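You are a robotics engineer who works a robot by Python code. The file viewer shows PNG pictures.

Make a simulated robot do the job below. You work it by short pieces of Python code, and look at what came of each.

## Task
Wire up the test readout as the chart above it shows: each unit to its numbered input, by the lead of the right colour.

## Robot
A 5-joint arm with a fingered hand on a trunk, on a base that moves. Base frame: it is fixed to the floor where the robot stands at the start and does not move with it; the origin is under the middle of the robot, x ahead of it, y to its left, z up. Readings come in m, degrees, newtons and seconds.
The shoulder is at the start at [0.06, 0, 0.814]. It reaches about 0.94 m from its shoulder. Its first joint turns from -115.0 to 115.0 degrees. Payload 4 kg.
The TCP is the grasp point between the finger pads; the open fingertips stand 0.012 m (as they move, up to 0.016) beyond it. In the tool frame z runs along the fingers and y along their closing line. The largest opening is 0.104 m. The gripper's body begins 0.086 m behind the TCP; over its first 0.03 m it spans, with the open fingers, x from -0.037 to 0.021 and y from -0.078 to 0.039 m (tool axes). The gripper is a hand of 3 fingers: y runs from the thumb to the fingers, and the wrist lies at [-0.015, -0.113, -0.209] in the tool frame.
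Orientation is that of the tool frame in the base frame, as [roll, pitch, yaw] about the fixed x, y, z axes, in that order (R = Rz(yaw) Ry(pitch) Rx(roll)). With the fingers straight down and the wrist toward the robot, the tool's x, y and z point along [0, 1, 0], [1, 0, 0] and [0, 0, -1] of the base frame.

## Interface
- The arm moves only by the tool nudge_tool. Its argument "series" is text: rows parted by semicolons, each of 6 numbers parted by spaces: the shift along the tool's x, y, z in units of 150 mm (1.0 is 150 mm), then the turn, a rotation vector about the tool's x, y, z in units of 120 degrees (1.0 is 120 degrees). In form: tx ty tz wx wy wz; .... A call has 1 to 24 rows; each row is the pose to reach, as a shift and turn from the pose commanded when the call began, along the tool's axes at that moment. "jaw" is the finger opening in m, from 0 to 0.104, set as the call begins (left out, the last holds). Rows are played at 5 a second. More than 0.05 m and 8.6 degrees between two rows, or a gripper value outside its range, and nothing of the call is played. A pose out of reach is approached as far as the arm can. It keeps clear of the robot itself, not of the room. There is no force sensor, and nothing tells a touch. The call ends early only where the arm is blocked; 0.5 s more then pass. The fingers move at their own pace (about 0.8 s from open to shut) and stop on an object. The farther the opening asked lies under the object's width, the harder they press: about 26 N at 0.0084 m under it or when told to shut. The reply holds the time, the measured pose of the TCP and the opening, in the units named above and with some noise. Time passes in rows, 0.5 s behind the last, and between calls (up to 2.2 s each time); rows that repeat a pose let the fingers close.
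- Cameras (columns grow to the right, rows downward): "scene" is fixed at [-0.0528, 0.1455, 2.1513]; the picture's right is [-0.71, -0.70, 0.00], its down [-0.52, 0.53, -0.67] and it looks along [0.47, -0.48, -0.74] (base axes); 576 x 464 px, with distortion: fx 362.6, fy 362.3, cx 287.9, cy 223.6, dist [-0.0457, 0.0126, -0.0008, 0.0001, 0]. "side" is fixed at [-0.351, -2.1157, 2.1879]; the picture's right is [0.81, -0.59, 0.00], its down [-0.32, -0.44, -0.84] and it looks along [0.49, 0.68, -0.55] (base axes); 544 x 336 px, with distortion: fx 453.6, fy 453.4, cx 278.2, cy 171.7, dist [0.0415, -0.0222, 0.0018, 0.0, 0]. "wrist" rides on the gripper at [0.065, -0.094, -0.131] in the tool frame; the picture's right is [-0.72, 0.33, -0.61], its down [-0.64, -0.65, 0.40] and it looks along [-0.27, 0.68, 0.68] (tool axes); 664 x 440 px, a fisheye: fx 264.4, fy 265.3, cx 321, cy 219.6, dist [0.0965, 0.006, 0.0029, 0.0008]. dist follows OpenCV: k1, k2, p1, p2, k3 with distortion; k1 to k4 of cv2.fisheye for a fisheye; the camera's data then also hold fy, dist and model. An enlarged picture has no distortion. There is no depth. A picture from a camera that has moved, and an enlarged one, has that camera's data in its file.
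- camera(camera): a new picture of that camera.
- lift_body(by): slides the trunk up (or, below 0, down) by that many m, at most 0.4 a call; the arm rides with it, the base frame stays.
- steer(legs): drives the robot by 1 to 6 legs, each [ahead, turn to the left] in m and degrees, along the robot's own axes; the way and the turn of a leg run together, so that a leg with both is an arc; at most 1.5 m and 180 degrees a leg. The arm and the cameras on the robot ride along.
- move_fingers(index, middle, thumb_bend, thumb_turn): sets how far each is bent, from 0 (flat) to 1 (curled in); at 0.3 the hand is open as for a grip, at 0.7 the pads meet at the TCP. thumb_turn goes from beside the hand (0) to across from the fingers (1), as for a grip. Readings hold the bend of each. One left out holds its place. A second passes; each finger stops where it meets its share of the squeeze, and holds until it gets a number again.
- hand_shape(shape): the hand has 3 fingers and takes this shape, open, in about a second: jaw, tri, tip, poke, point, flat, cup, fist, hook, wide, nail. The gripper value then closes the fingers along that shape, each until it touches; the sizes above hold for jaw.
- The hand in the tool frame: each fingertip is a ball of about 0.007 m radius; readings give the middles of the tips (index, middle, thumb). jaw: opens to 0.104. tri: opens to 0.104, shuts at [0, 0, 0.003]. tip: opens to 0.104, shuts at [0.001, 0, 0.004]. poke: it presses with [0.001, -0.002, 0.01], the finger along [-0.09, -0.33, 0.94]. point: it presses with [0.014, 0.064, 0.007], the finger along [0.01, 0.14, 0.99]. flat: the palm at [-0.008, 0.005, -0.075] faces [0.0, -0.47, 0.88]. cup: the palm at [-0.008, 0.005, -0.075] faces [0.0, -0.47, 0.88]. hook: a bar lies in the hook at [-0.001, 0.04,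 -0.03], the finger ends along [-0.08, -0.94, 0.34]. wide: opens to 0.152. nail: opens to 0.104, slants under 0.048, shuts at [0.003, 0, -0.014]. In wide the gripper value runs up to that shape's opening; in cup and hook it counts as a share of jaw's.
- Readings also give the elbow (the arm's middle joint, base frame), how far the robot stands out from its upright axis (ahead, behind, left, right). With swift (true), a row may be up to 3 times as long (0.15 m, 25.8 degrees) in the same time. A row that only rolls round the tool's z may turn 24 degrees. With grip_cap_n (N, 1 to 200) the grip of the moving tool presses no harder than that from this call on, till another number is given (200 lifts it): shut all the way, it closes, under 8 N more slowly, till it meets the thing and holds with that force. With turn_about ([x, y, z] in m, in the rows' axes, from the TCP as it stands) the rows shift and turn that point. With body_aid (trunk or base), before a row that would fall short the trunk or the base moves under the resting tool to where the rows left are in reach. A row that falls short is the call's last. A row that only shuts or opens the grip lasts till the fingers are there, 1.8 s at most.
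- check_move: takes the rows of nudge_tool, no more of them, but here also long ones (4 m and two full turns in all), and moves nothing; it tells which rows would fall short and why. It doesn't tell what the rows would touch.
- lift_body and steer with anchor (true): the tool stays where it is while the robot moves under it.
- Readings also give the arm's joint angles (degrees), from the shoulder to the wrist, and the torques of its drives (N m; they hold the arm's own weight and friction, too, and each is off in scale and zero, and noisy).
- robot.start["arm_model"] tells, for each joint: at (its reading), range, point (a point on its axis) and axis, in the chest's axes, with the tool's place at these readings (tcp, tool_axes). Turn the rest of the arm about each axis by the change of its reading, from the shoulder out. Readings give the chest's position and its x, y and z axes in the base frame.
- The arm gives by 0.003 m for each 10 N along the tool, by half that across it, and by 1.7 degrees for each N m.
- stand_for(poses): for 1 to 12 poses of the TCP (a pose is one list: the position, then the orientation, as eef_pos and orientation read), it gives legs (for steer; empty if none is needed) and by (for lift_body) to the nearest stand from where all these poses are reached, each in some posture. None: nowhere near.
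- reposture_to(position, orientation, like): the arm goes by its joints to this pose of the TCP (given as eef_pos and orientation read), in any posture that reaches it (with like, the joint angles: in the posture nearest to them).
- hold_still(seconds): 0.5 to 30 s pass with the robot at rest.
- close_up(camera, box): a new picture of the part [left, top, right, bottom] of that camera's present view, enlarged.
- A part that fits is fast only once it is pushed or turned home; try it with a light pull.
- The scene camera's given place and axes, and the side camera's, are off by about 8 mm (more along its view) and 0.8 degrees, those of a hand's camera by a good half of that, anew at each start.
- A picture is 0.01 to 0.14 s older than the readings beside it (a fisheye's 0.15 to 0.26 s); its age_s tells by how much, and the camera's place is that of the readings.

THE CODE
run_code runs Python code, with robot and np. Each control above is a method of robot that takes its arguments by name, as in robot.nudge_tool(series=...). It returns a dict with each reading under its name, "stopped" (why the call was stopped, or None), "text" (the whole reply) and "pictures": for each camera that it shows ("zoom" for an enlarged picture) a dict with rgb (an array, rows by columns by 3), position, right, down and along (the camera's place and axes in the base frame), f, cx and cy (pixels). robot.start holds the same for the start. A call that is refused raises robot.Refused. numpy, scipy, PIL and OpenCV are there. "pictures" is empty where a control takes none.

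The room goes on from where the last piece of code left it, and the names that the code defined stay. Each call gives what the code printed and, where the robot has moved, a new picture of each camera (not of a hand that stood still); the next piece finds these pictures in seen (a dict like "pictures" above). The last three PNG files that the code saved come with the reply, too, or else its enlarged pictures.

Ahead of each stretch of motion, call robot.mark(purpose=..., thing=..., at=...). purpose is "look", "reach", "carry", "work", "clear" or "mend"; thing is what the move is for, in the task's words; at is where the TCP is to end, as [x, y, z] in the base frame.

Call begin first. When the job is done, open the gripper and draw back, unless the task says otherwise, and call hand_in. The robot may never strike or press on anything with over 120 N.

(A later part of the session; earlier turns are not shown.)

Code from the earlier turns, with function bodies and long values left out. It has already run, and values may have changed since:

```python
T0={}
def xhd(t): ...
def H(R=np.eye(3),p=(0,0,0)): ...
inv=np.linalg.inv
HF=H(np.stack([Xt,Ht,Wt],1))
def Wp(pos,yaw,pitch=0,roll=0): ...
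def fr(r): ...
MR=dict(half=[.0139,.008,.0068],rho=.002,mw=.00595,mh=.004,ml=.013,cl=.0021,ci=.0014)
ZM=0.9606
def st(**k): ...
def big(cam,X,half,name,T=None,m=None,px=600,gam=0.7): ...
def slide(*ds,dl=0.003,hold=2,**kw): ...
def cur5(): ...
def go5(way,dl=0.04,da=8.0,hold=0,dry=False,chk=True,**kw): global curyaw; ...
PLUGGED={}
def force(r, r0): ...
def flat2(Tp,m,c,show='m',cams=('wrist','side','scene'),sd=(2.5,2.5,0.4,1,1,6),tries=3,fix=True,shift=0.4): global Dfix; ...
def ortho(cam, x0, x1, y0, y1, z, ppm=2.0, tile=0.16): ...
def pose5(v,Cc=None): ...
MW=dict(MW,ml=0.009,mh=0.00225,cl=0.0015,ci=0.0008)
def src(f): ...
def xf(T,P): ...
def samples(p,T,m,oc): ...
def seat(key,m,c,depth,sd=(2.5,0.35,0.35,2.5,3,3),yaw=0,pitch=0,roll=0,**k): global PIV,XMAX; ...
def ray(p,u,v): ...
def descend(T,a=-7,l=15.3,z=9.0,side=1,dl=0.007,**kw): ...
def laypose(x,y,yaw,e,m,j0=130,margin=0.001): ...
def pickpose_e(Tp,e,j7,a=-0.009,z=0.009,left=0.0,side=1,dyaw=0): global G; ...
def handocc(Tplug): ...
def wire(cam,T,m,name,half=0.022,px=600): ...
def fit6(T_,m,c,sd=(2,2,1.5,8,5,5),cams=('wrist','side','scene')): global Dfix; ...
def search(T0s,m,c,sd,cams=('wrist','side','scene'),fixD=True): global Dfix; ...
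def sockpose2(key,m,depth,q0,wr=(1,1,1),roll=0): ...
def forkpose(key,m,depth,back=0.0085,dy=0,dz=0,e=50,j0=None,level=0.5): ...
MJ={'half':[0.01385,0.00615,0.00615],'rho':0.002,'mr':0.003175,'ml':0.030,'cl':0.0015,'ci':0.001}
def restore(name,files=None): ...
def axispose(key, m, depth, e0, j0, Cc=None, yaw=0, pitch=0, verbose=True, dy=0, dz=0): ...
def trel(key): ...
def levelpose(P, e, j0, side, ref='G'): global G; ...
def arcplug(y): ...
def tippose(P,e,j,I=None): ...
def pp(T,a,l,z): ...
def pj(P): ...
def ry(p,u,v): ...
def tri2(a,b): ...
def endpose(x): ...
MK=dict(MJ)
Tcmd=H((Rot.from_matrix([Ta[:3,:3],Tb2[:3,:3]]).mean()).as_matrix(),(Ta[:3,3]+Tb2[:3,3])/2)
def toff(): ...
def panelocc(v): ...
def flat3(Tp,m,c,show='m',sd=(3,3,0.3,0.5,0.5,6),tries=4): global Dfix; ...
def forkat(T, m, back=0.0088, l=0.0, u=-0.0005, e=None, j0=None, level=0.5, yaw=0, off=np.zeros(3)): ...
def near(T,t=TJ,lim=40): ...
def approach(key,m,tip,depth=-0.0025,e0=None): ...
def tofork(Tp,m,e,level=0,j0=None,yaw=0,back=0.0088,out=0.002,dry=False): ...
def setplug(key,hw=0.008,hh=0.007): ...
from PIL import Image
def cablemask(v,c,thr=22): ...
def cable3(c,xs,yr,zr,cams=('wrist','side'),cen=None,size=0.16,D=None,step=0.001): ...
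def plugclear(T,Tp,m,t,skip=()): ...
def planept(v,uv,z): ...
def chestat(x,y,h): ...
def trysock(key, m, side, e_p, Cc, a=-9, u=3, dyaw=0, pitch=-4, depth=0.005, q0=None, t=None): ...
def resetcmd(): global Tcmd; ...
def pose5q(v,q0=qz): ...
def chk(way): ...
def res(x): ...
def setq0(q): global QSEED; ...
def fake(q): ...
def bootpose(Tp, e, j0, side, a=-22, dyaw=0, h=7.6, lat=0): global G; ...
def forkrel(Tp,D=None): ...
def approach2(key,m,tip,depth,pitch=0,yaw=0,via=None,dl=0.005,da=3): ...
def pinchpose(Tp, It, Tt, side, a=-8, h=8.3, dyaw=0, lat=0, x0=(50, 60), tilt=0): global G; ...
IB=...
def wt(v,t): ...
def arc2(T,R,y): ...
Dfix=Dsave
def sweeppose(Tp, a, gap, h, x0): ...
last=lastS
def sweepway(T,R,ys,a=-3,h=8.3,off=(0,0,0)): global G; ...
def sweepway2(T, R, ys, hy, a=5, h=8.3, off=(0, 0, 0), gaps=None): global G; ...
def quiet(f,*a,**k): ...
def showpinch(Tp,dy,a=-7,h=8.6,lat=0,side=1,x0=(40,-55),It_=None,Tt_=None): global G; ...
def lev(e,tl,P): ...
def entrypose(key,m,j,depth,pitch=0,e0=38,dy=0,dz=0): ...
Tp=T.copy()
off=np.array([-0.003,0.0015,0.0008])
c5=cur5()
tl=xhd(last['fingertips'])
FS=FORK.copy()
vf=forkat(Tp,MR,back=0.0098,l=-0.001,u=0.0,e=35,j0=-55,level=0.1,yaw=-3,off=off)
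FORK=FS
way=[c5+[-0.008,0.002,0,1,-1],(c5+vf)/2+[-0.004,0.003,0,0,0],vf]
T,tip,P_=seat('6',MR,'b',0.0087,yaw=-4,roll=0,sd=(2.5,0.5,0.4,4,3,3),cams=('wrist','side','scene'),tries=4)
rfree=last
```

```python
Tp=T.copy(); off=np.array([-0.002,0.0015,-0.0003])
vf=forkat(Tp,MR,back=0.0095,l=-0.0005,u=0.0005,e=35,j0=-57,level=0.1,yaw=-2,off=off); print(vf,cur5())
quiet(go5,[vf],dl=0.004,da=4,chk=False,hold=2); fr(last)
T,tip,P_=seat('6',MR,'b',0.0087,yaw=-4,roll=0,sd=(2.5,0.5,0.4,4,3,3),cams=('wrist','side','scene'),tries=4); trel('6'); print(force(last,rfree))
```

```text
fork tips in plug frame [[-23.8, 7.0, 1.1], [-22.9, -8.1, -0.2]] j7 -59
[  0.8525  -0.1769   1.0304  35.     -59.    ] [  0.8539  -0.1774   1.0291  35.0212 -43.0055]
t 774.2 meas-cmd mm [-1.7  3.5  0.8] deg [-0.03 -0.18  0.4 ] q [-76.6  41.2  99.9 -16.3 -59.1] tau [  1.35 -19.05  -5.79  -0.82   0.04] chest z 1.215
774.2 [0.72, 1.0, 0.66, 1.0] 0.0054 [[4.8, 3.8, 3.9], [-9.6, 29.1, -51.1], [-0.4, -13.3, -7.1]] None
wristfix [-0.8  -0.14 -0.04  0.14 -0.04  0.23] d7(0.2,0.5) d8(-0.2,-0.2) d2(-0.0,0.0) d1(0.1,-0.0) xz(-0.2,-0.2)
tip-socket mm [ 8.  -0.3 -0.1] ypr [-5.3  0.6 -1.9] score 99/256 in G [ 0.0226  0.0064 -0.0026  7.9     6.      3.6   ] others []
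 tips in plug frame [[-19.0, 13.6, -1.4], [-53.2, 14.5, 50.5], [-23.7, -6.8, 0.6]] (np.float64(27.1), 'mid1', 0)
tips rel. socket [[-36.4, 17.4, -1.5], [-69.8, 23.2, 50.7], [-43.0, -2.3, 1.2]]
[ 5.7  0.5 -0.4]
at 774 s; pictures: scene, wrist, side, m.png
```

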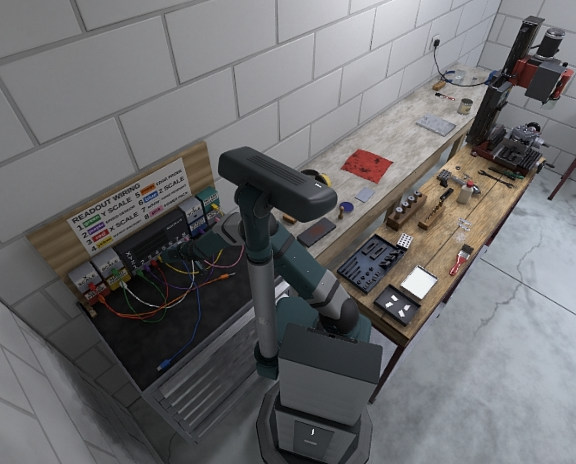

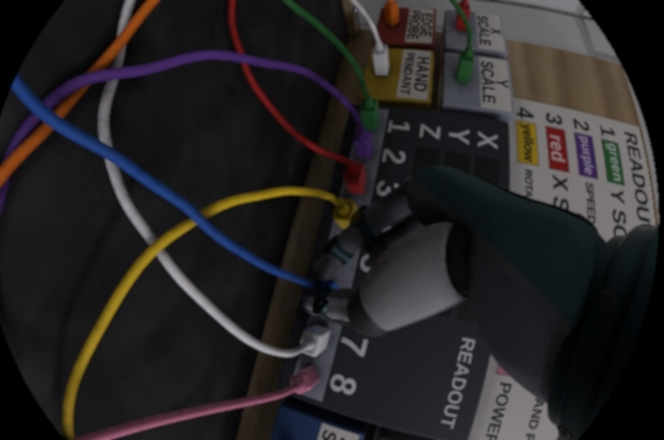

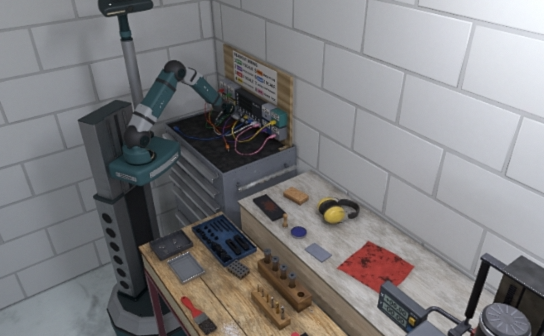

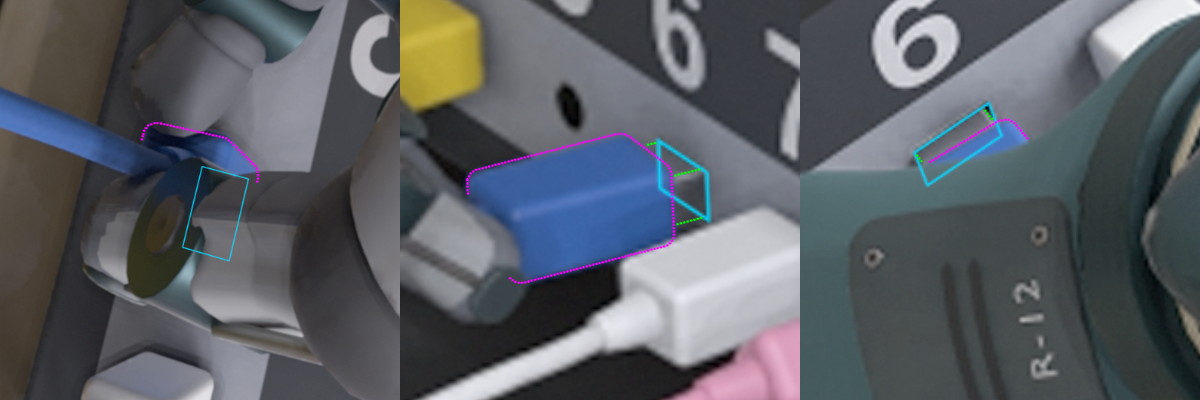

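```python
slide([-0.0005,-0.002,0],dl=0.003,hold=0); st(index=0.753)
T,tip,P_=seat('6',MR,'b',0.008,yaw=-3,roll=0,sd=(2.5,0.5,0.4,4,3,3),cams=('wrist','side','scene'),tries=4); trel('6'); print(force(last,rfree))
```

```text
t 774.7 meas-cmd mm [-1.6  4.6  0.1] deg [-0.09 -0.14  0.33] q [-76.6  41.  100.1 -16.3 -59.2] tau [  1.37 -18.21  -5.9   -0.73   0.05] chest z 1.215
776.6 [0.75, 1.0, 0.66, 1.0] 0.0008 [[5.7, -1.4, -4.6], [-9.6, 29.1, -51.1], [-1.8, -14.3, -6.5]] None
    [ -0.68 -18.58  -6.34  -0.87   0.08]
wristfix [-1.41 -0.58  0.67  0.02 -0.05  0.12] d7(0.1,0.3) d8(-0.1,-0.1) d3(0.1,-0.1) d2(-0.1,0.0) d1(0.0,-0.0) xz(-0.2,-0.1)
tip-socket mm [ 7.5 -0.   0.1] ypr [-0.1  0.1 -1. ] score 90/226 in G [ 0.0232  0.008  -0.0035 13.4     4.9     5.1   ] others [(87, [7.7, -0.3, -0.5], [-1.0, 1.2, 2.4])]
 tips in plug frame [[-26.3, 7.8, 1.4], [-52.1, 19.1, 51.7], [-24.1, -7.0, 2.1]] (np.float64(28.1), 'mid1', 0)
tips rel. socket [[-45.7, 7.8, 1.4], [-71.4, 20.1, 51.6], [-43.5, -7.0, 2.4]]
[ 4.7 -2.6  0.7]
at 777 s; pictures: scene, wrist, side, m.png
```

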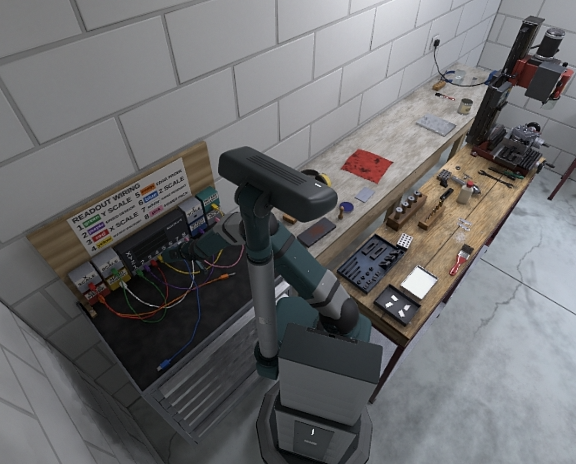

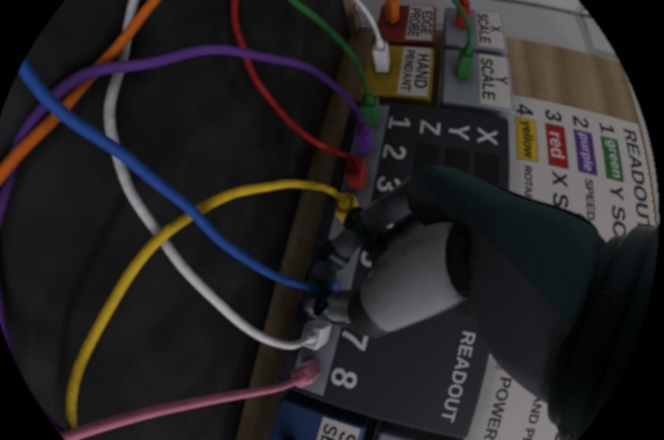

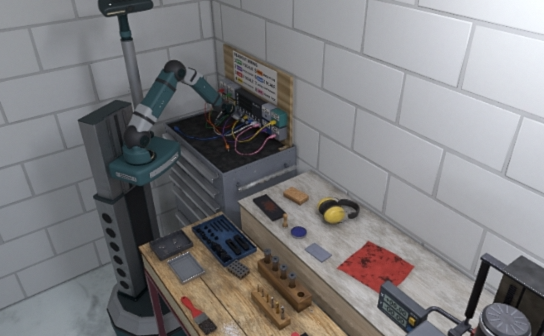

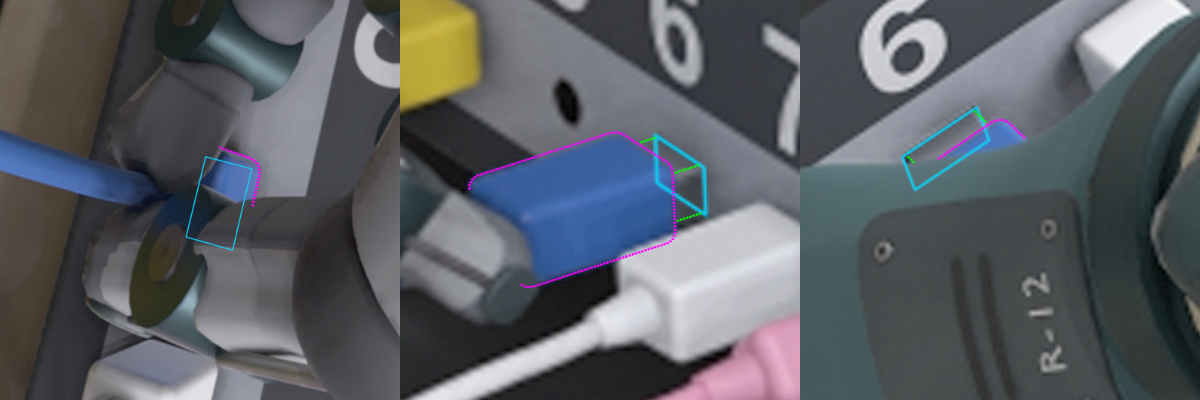

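```python
rfree=last
slide([0.011,0,0],dl=0.0025,hold=1); fr(last); print('F',force(last,rfree))
T,tip,P_=seat('6',MR,'b',0.010,yaw=0,roll=0,sd=(2.5,0.5,0.4,3,3,3),cams=('wrist','side','scene'),tries=4); trel('6')
```

```text
t 778.3 meas-cmd mm [-7.3  4.1 -0.6] deg [-0.18  0.27  0.15] q [-76.4  42.   98.3 -15.  -59.1] tau [  4.44 -22.43 -12.17  -3.24  -0.37] chest z 1.2147
778.3 [0.75, 1.0, 0.68, 1.0] 0.0027 [[3.2, -1.7, -5.3], [-9.6, 29.1, -51.1], [-1.3, -17.5, -8.7]] None
F [-13.7   4.4  -2.1]
wristfix [-1.98 -0.55  0.72  0.07 -0.06  0.21] d7(0.2,0.6) d8(-0.2,-0.2) d3(0.1,-0.1) d2(0.0,0.0) d1(0.0,-0.0) xz(-0.2,-0.2)
tip-socket mm [ 9.9 -0.  -0.1] ypr [-0.1  2.  -1.2] score 78/196 in G [ 0.0209  0.0056 -0.0011 13.5     6.5     5.    ] others [(78, [9.7, 0.2, -0.2], [0.8, 2.5, -0.9])]
 tips in plug frame [[-22.4, 8.1, 0.5], [-50.4, 20.6, 48.1], [-23.3, -8.6, -1.4]] (np.float64(21.9), 'mid1', 0)
tips rel. socket [[-39.4, 8.2, 2.0], [-65.7, 21.7, 50.3], [-40.4, -8.5, 0.4]]
at 778 s; pictures: scene, wrist, side, m.png
```

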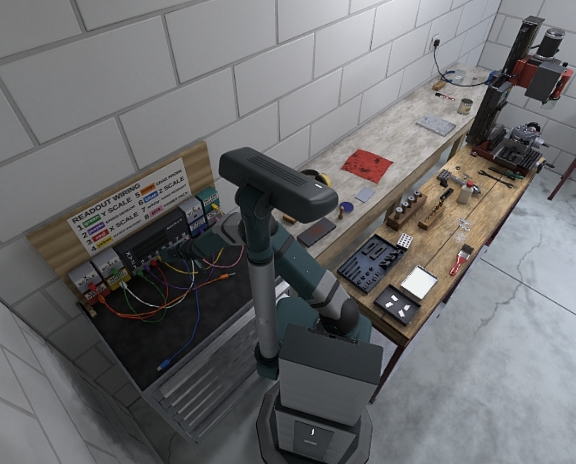

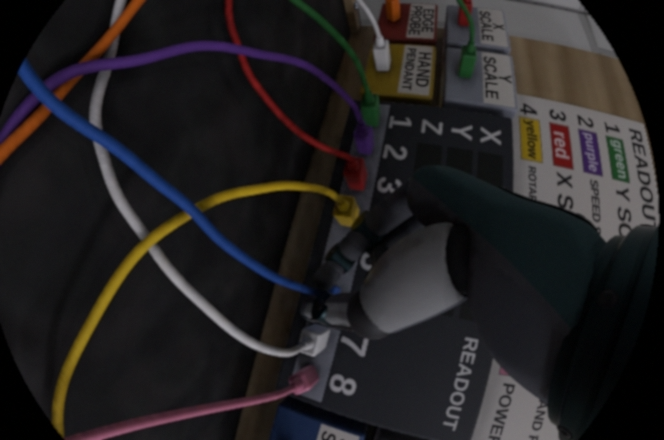

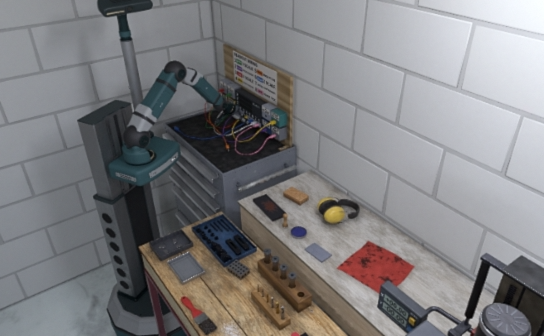

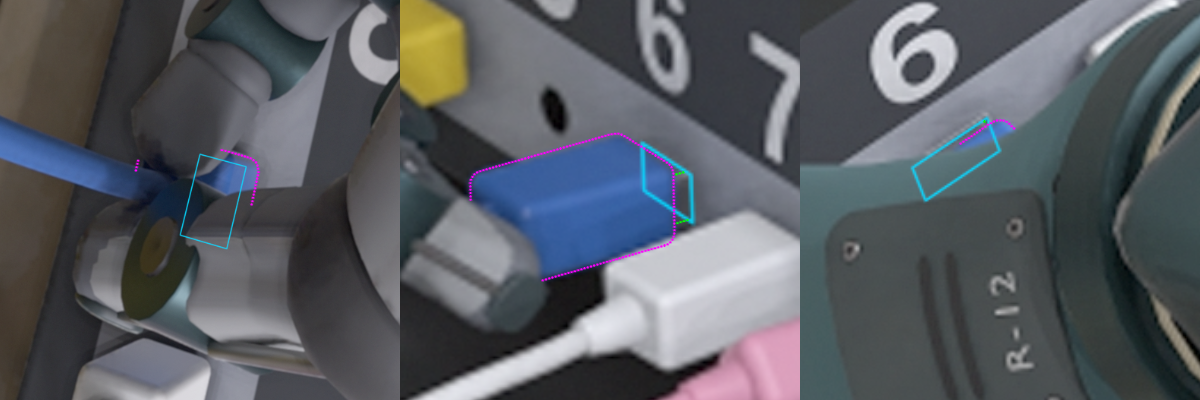

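```python
slide([0.0048,0.0005,-0.0004],dl=0.002,hold=1); fr(last); print('F',force(last,rfree))
T,tip,P_=seat('6',MR,'b',0.012,yaw=0,roll=0,sd=(2.5,0.5,0.4,3,3,3),cams=('wrist','side','scene'),tries=4); trel('6')
```

```text
t 779.2 meas-cmd mm [-10.5   5.1  -0.2] deg [-0.18  0.27  0.15] q [-76.4  42.5  97.4 -14.5 -59.2] tau [  5.97 -24.45 -14.01  -4.16  -0.52] chest z 1.2147
779.2 [0.75, 1.0, 0.64, 1.0] 0.0024 [[4.1, -0.6, -4.8], [-9.6, 29.1, -51.1], [-0.9, -16.4, -7.2]] None
F [-17.5   5.8  -4. ]
wristfix [-1.69 -0.15 -0.55  0.14 -0.04  0.18] d7(0.2,0.6) d8(-0.2,-0.2) d3(0.1,-0.1) d2(-0.1,0.0) d1(0.1,-0.0) xz(-0.2,-0.2)
tip-socket mm [12.6 -0.1 -0.3] ypr [-1.3  3.1 -0.2] score 71/196 in G [ 0.0222  0.0043  0.0003 12.4     7.6     5.9   ] others []
 tips in plug frame [[-23.5, 10.4, -2.1], [-52.5, 21.9, 45.2], [-22.9, -6.1, -3.9]] (np.float64(20.3), 'mid1', 0)
tips rel. socket [[-37.6, 11.5, 0.3], [-63.8, 23.6, 49.0], [-37.5, -5.1, -1.5]]
at 779 s; pictures: scene, wrist, side, m.png
```

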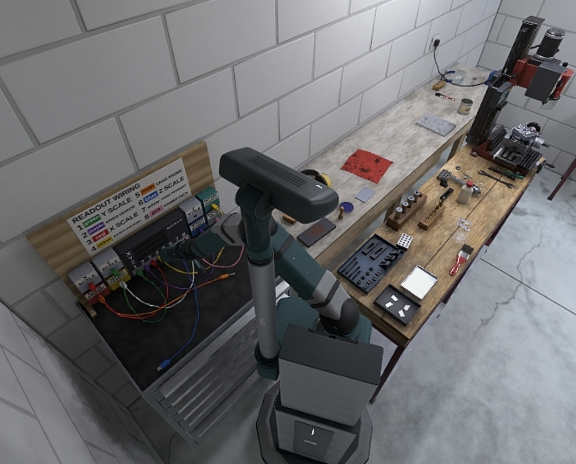

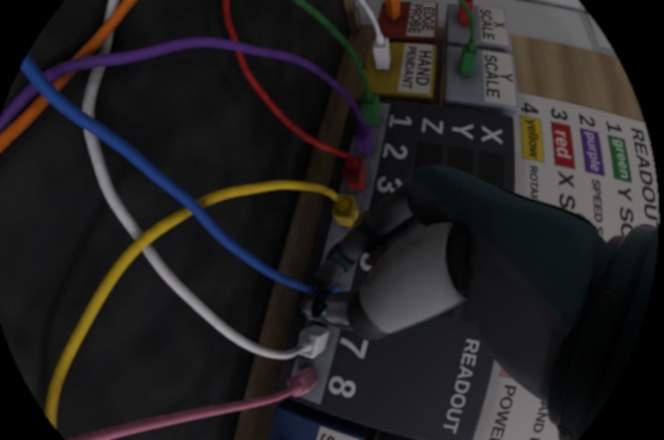

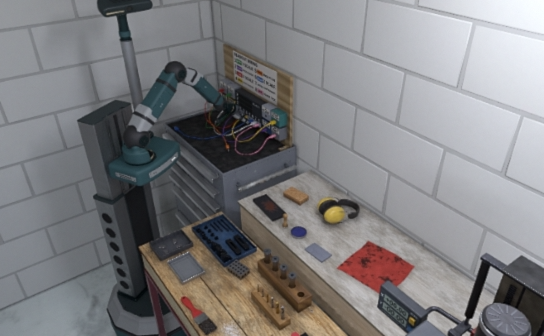

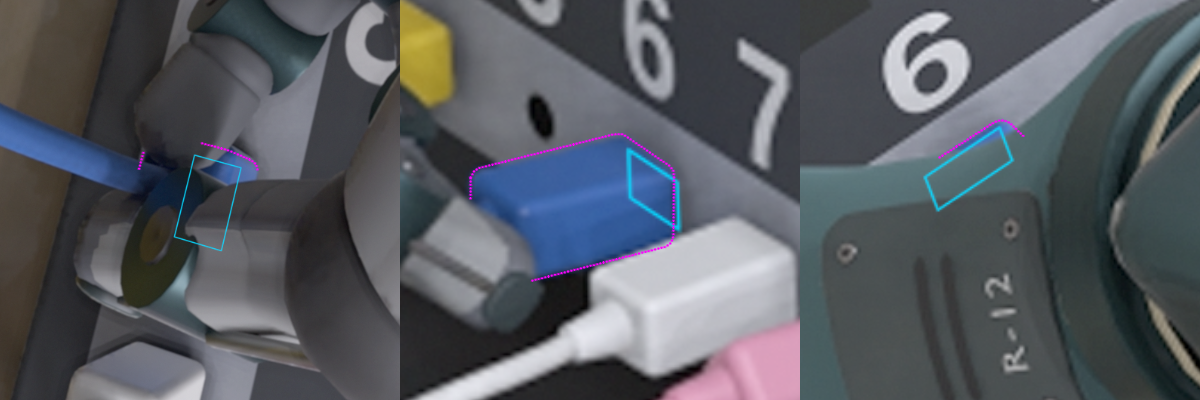

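```python
slide([0.0022,0,-0.0012],dl=0.002,hold=1); fr(last); print('F',force(last,rfree))
T,tip,P_=seat('6',MR,'b',0.013,yaw=0,roll=0,sd=(2.5,0.5,0.4,3,3,3),cams=('wrist','side','scene'),tries=4); trel('6')
```

```text
t 780.3 meas-cmd mm [-10.2   3.2   0.7] deg [-0.3   0.34  0.01] q [-76.3  42.8  97.  -14.4 -59.2] tau [  6.86 -24.64 -14.42  -4.21  -0.58] chest z 1.2133
780.3 [0.76, 1.0, 0.69, 1.0] 0.0039 [[3.8, -1.1, -6.8], [-9.6, 29.1, -51.1], [-1.7, -18.6, -8.1]] None
F [-18.1   7.   -4.2]
wristfix [-1.23  0.33 -0.51  0.17 -0.03  0.11] d7(0.1,0.5) d8(-0.2,-0.2) d3(0.1,-0.1) d2(-0.0,-0.0) d1(0.0,0.0) xz(-0.3,-0.2)
tip-socket mm [13.1  0.3 -0.1] ypr [ 1.6  1.3 -1.9] score 64/178 in G [ 0.0197  0.0043  0.0001 15.3     5.4     4.5   ] others []
 tips in plug frame [[-22.0, 10.1, 0.6], [-47.3, 22.5, 48.1], [-21.4, -7.9, -2.7]] (np.float64(17.7), 'mid1', 0)
tips rel. socket [[-36.1, 9.1, 1.2], [-60.6, 22.4, 48.8], [-35.0, -9.0, -1.5]]
at 780 s; pictures: scene, wrist, side, m.png
```

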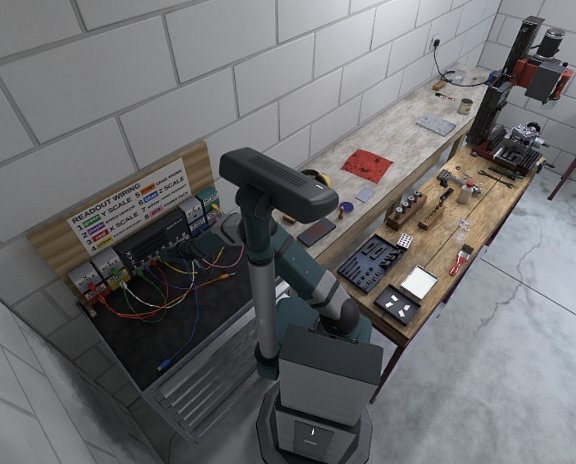

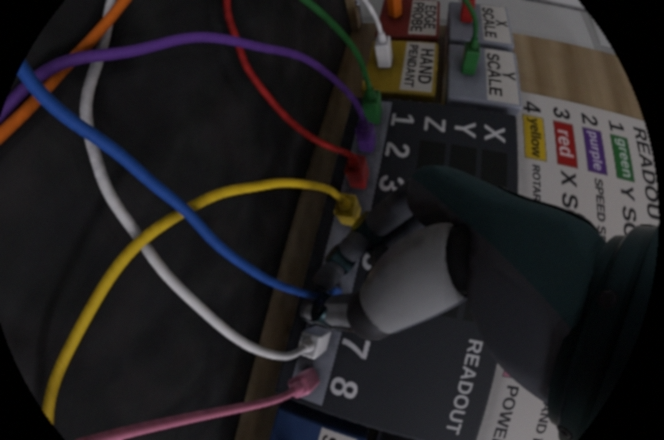

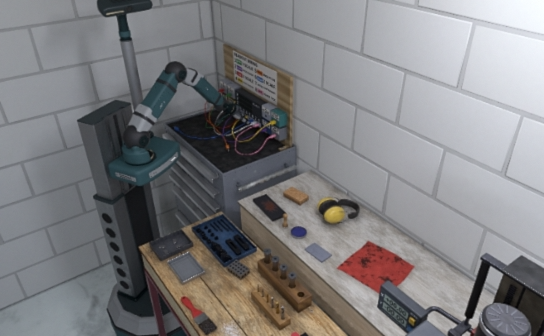

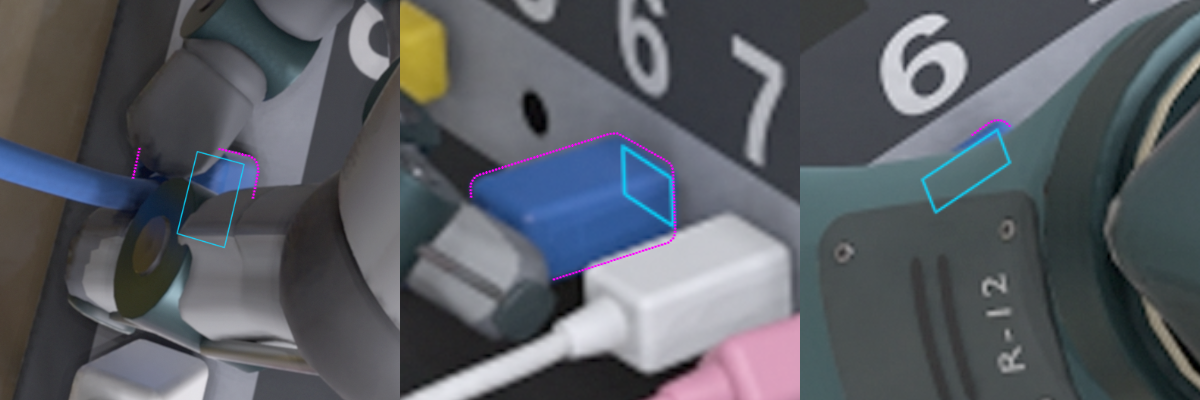

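```python
slide([-0.010,0.0015,0.0005],[-0.008,0,0],dl=0.004,hold=0); fr(last); print('F',force(last,rfree))
robot.mark(purpose="clear",thing="blue lead in input 6",at=list(np.round(Tcmd[:3,3],4)))
st(index=0.72,thumb_bend=0.58)
T,tip,P_=seat('6',MR,'b',0.013,yaw=0,roll=0,sd=(2.5,0.5,0.4,3,3,3),cams=('wrist','side','scene'),tries=4); trel('6')
o=ortho('side',0.52,0.90,-0.47,0.2,ZM+0.006,ppm=1.6); o2=ortho('scene',0.52,0.90,-0.47,0.2,ZM+0.006,ppm=1.6); Image.fromarray(np.vstack([o,o2])).save('o.png')
```

```text
t 781.8 meas-cmd mm [-0.2  1.3  0.1] deg [ 0.09 -0.25  0.34] q [-76.6  41.4  99.8 -16.4 -59.1] tau [ -2.91 -19.54  -5.72  -0.68   0.26] chest z 1.2136
781.8 [0.73, 1.0, 0.65, 1.0] 0.0012 [[3.6, 2.1, 0.4], [-9.6, 29.1, -51.1], [0.6, -13.0, -6.5]] None
F [ 4.5 -2.6 -2.4]
783.1 [0.72, 1.0, 0.57, 1.0] 0.013 [[4.4, 1.2, 2.7], [-9.6, 29.1, -51.1], [-1.0, -21.5, -12.8]] None
    [ -0.44 -18.69  -6.19  -0.86   0.08]
wristfix [-1.2   0.09 -0.27  0.17 -0.04  0.04] d8(-0.1,0.0) d3(0.1,-0.0) d2(-0.0,0.0) d1(0.1,-0.0) xz(-0.1,-0.2)
tip-socket mm [12.3 -0.3 -0.3] ypr [-3.8  1.  -0.9] score 110/288 in G [ 0.0269  0.0086 -0.0022  9.7     6.2     4.5   ] others [(109, [12.2, -0.2, -0.4], [-3.3, 1.1, -0.9])]
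 tips in plug frame [[-23.8, 9.8, -2.7], [-57.6, 15.3, 49.2], [-32.6, -16.7, -0.3]] (np.float64(27.1), 'mid1', 0)
tips rel. socket [[-37.7, 12.8, -2.3], [-70.1, 21.2, 50.0], [-48.2, -13.1, 0.6]]
at 783 s; pictures: scene, wrist, side, m.png, o.png
```

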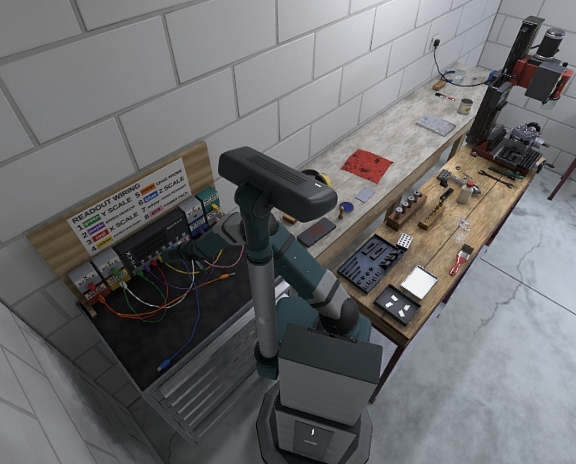

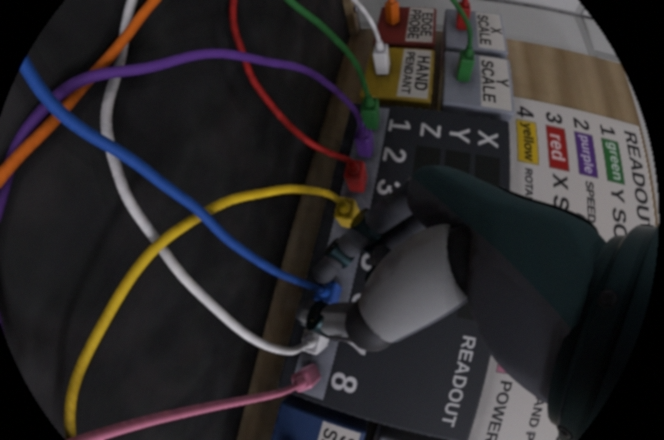

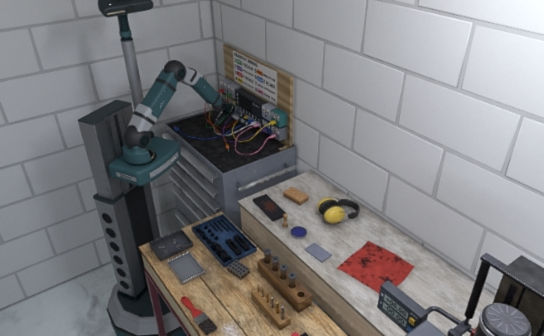

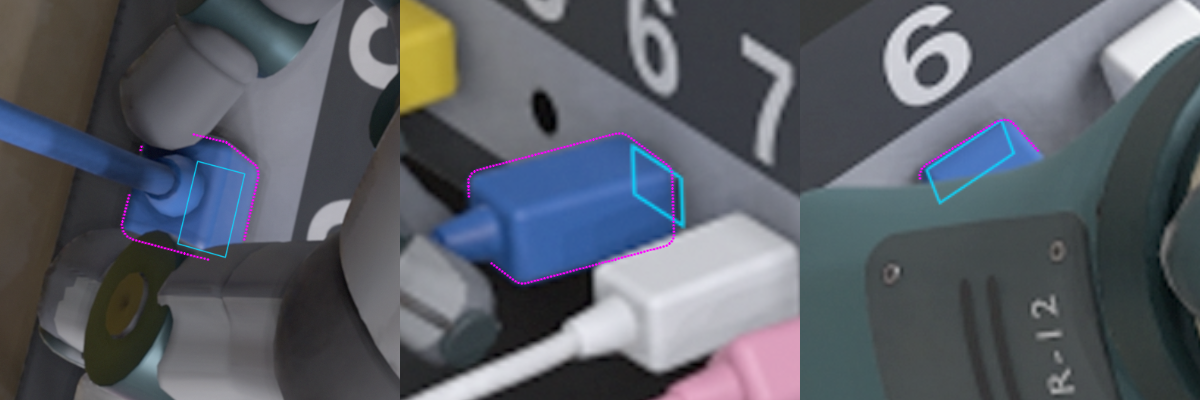

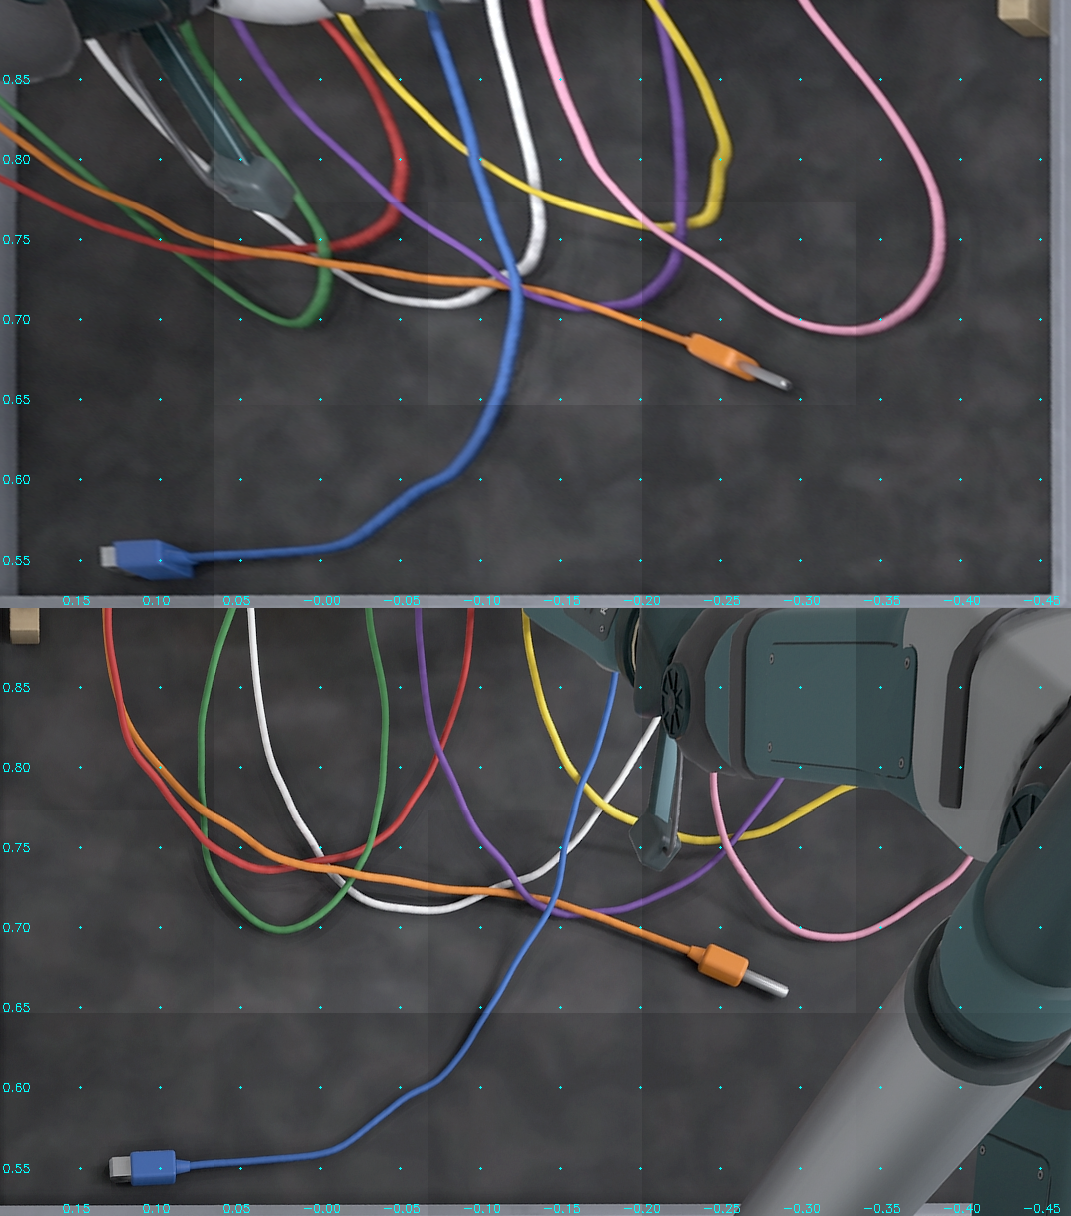

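```python
T4,tip4,_=seat('4',MR,'y',0.013,sd=(2.5,0.5,0.4,3,3,3),cams=('wrist','side','scene'),tries=3,show='m4')
TR,tipR,_=seat('ROT',MR,'y',0.013,sd=(2.5,0.5,0.4,3,3,3),cams=('side','scene'),tries=3,show=None)
T7,tip7,_=seat('7',MW,'w',0.009,sd=(2.5,0.5,0.4,3,3,3),cams=('wrist','side','scene'),tries=3,show=None)
T8,tip8,_=seat('8',MK,'k',0.010,roll=52,cams=('wrist','side','scene'),tries=3,show=None)
big('side',T0['6']+[-0.008,0,0],0.035,'b1',px=800,gam=0.55)
print(MW)
```

```text
wristfix [-1.25  0.11 -0.1   0.16 -0.07  0.03] d3(0.1,0.0) d2(-0.0,0.1) d1(0.1,0.0) xz(-0.1,-0.1) d8(-0.1,0.0) xx(-0.2,-0.2) HAND0(-0.0,-0.1)
tip-socket mm [12.6  0.2  0. ] ypr [ 0.7 -0.4 -2.8] score 145/258 in G [ 0.0134  0.0675  0.0036 14.      4.4     3.    ] others []
 tips in plug frame [[-23.8, -48.9, -4.3], [-55.8, -42.6, 48.6], [-34.6, -74.7, -2.6]] (np.float64(27.1), 'mid1', 0)
wristfix [-0.12 -0.27 -0.38 -0.07  0.01  0.01] d8(-0.0,0.0)
tip-socket mm [13.1 -0.1  0. ] ypr [ 0.8 -0.3  1.1] score 171/307 in G [ 0.0835 -0.2077  0.0547 14.2     4.4     7.2   ] others []
 tips in plug frame [[-20.6, 226.4, -86.8], [-52.5, 236.6, -34.5], [-31.4, 200.8, -83.2]] (np.float64(27.1), 'mid1', 0)
wristfix [-1.16  0.09 -0.36  0.17 -0.02  0.03] d8(-0.1,0.0) d3(0.1,-0.0) d2(-0.0,0.0)
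tip-socket mm [8.8 0.1 0.5] ypr [ 2.4 -2.2 -1. ] score 118/268 in G [ 0.0347 -0.0235 -0.006  15.5     2.4     4.9   ] others []
 tips in plug frame [[-21.9, 45.6, -0.3], [-51.9, 54.4, 53.4], [-33.3, 20.1, 2.6]] (np.float64(27.1), 'mid1', 0)
wristfix [-1.12  0.08 -0.46  0.19 -0.01  0.06] d8(-0.1,0.0) d3(0.0,-0.0)
tip-socket mm [10.1  0.3  0.1] ypr [-0.8 -0.3 51.7] score 111/297 in G [ 0.0415 -0.0521 -0.0085 12.6     4.6    57.3   ] others []
 tips in plug frame [[-24.9, 44.0, -59.3], [-57.2, 90.2, -33.0], [-35.0, 30.2, -37.1]] (np.float64(27.1), 'mid1', 0)
{'half': [0.0139, 0.008, 0.0062], 'rho': 0.002, 'mw': 0.006, 'mh': 0.00225, 'ml': 0.009, 'cl': 0.0015, 'ci': 0.0008}
at 783 s; pictures: m4.png, b1.png
```

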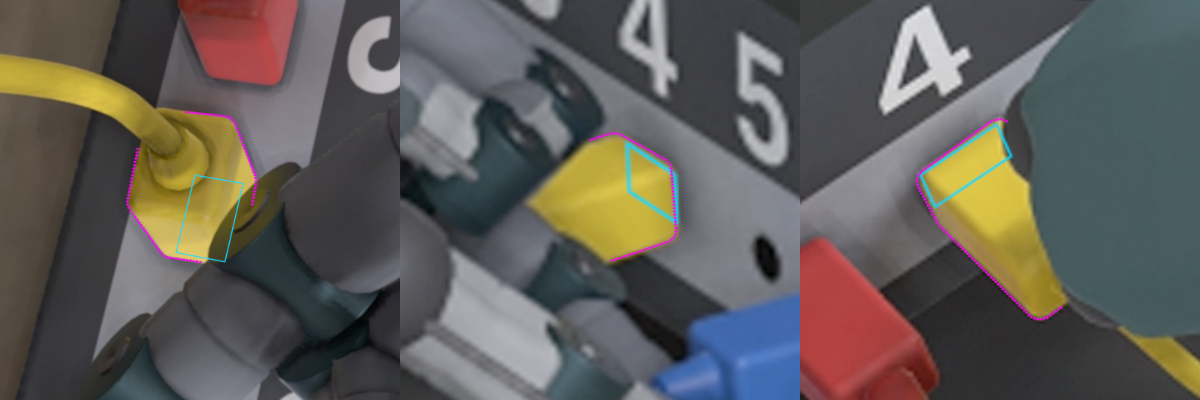

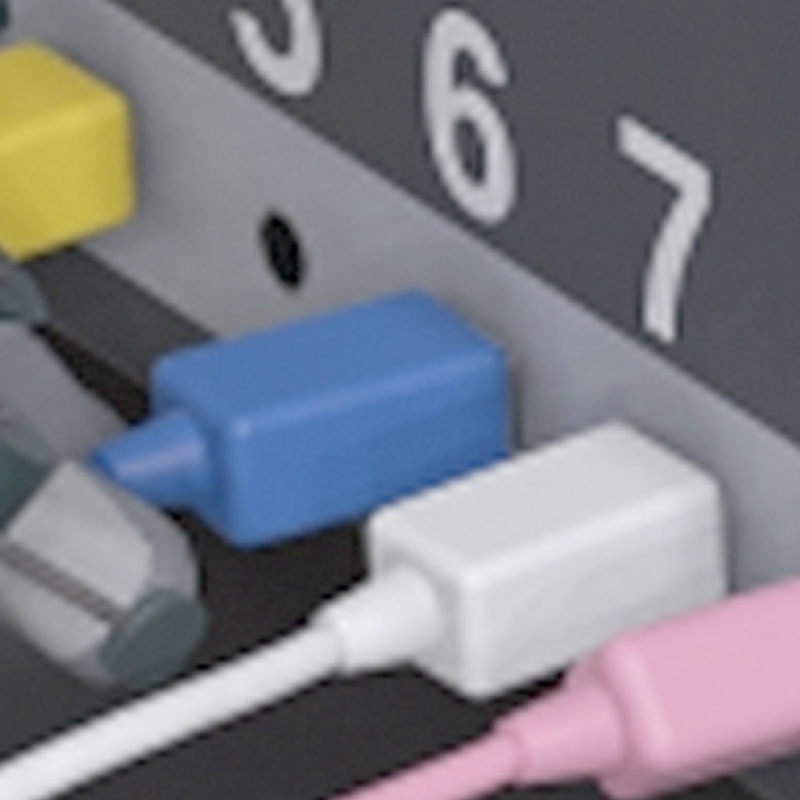

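```python
robot.mark(purpose="work",thing="blue lead into input 6",at=list(np.round(Tcmd[:3,3]+[0.017,0,0],4)))
st(index=0.753,thumb_bend=0.66); trel('6'); rfree=last
slide([0.008,-0.001,0],[0.008,-0.0005,-0.0005],dl=0.003,hold=1); fr(last); print('F',force(last,rfree))
T,tip,P_=seat('6',MR,'b',0.013,yaw=0,roll=0,sd=(2.5,0.5,0.4,3,3,3),cams=('wrist','side','scene'),tries=4); trel('6')
```

```text
784.0 [0.74, 1.0, 0.68, 1.0] 0.0016 [[5.7, 0.8, -2.4], [-9.6, 29.1, -51.1], [0.2, -15.0, -7.0]] None
    [ -0.71 -18.48  -6.68  -0.9    0.11]
tips rel. socket [[-43.0, 11.5, -0.5], [-70.5, 21.0, 50.1], [-44.3, -5.8, -0.7]]
t 785.9 meas-cmd mm [-9.6  1.2 -0.8] deg [-0.17  0.14 -0.08] q [-76.2  42.7  97.4 -14.7 -59.1] tau [  2.49 -24.61 -14.35  -4.25  -0.47] chest z 1.2147
785.9 [0.76, 1.0, 0.65, 1.0] 0.0003 [[4.5, -1.0, -6.3], [-9.6, 29.1, -51.1], [0.0, -16.1, -7.2]] None
F [-15.9   1.5  -4.8]
wristfix [-1.21 -0.12 -0.54  0.15 -0.03  0.12] d7(0.1,0.5) d8(-0.2,-0.2) d3(0.1,-0.1) d2(-0.0,0.0) d1(0.0,0.0) xz(-0.2,-0.2)
tip-socket mm [13.1 -0.  -0.2] ypr [ 0.1  2.4 -1.3] score 70/188 in G [ 0.0206  0.0071  0.0023 14.1     6.9     4.8   ] others []
 tips in plug frame [[-23.5, 7.3, -2.9], [-50.3, 19.0, 44.6], [-22.6, -8.1, -5.9]] (np.float64(19.1), 'mid1', 0)
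tips rel. socket [[-37.4, 7.1, -1.2], [-62.2, 19.9, 47.2], [-36.5, -8.4, -3.8]]
at 786 s; pictures: scene, wrist, side, m.png
```

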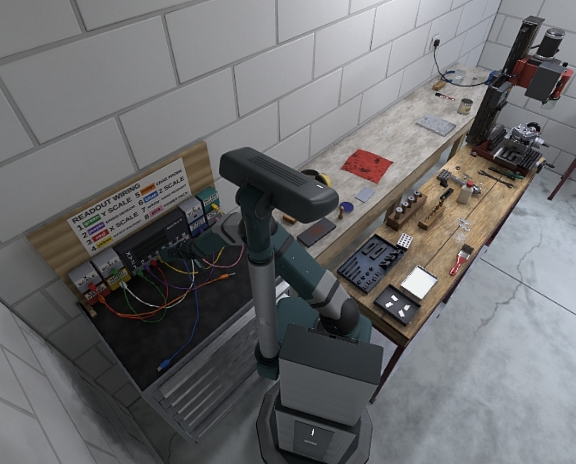

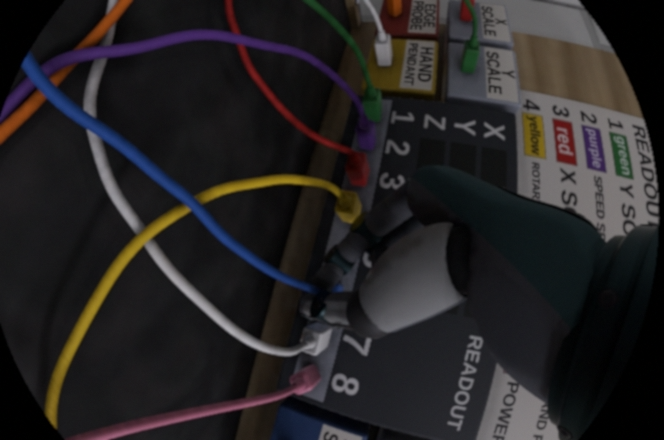

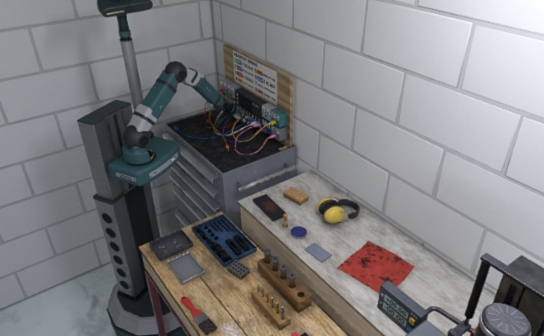

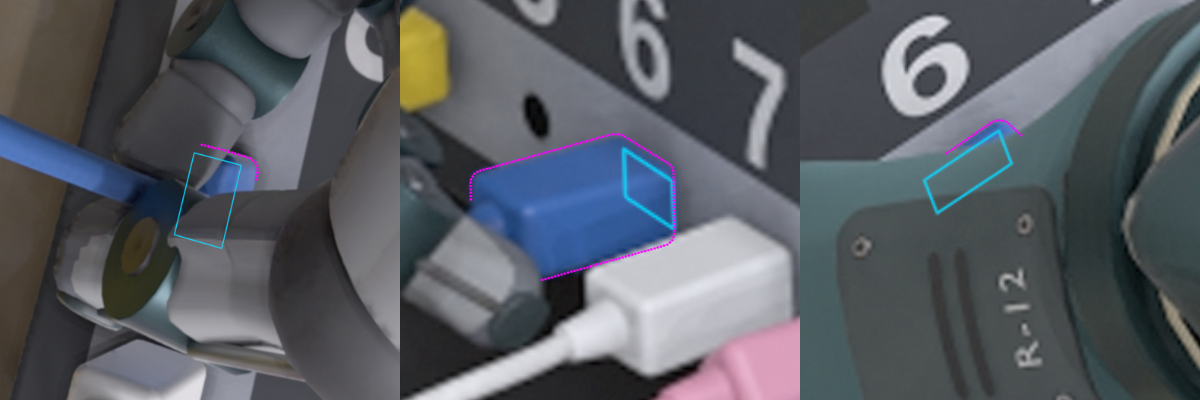

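```python
robot.mark(purpose="clear",thing="blue lead in input 6",at=list(np.round(Tcmd[:3,3]+[-0.015,0.003,0],4)))
slide([-0.008,0,0.0005],dl=0.004,hold=0); st(thumb_bend=0.57)
slide([-0.007,0.0035,0.001],dl=0.004,hold=0); fr(last)
T,tip,P_=seat('6',MR,'b',0.013,yaw=0,roll=0,sd=(2.5,0.5,0.4,3,3,3),cams=('wrist','side','scene'),tries=4); trel('6')
PLUGGED['6']='b'; setplug('6')
Dsave=Dfix
TbL=flat2(Wp([0.552,0.105,ZM+0.0068],92),MR,'b',cams=('side','scene'),fix=False,show='m2',sd=(4,4,0.4,1,1,6))
To=flat2(Wp([0.6767,-0.252,ZM+0.00615],-113.6),MJ,'o',cams=('side','scene'),fix=False,show=None,sd=(4,4,0.4,1,1,6)); Dfix=Dsave
```

```text
t 787.0 meas-cmd mm [-2.4  2.3 -0.4] deg [-0.11  0.11  0.09] q [-76.4  42.   98.4 -15.5 -59.2] tau [ -1.51 -21.01  -8.33  -1.57   0.03] chest z 1.2142
788.3 [0.75, 1.0, 0.58, 1.0] 0.0091 [[4.9, -1.5, -4.9], [-9.6, 29.1, -51.1], [-0.3, -23.1, -13.9]] None
    [  0.59 -19.22  -7.39  -1.23  -0.03]
t 789.3 meas-cmd mm [-2.2  2.2  0.2] deg [ 0.13 -0.04  0.37] q [-76.7  41.2  99.7 -15.9 -59. ] tau [ -0.12 -18.41  -6.34  -0.81   0.04] chest z 1.214
789.3 [0.75, 1.0, 0.58, 1.0] 0.0097 [[4.5, -0.3, -6.5], [-9.6, 29.1, -51.1], [-0.3, -23.1, -13.9]] None
wristfix [-0.96  0.46 -0.76  0.2  -0.02  0.08] d8(-0.0,0.0) d2(-0.0,0.0) d1(0.1,-0.0) xz(-0.1,-0.1)
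tip-socket mm [12.4  0.6 -0.3] ypr [ 2.9  1.5 -1.5] score 95/260 in G [ 0.028   0.0032 -0.0016 16.4     6.      4.4   ] others []
 tips in plug frame [[-29.7, 15.0, 0.7], [-55.2, 26.7, 48.3], [-35.2, -8.6, -2.2]] (np.float64(27.0), 'mid1', 0)
tips rel. socket [[-44.9, 12.8, 1.5], [-69.8, 24.4, 49.4], [-49.3, -11.2, -0.6]]
plug [ 0.5499  0.1044  0.967  93.8     0.2    -0.2   ] score 234/483 [array([0.3, 0.3]), array([-0. ,  0.3])] []
 tips in plug frame [[-286.5, -280.3, 63.5], [-310.1, -274.3, 61.4]] above mat [71.9 69.9] true-cmd [-2.2  2.2  0.2]
plug [   0.6768   -0.252     0.9666 -113.6      -0.3      -0.2   ] score 261/454 [array([ 0.1, -0. ]), array([0.1, 0.2])] []
 tips in plug frame [[-150.5, 121.2, 67.1], [-126.8, 126.7, 65.0]] above mat [71.9 69.9] true-cmd [-2.2  2.2  0.2]
at 789 s; pictures: scene, wrist, side, m.png, m2.png
```

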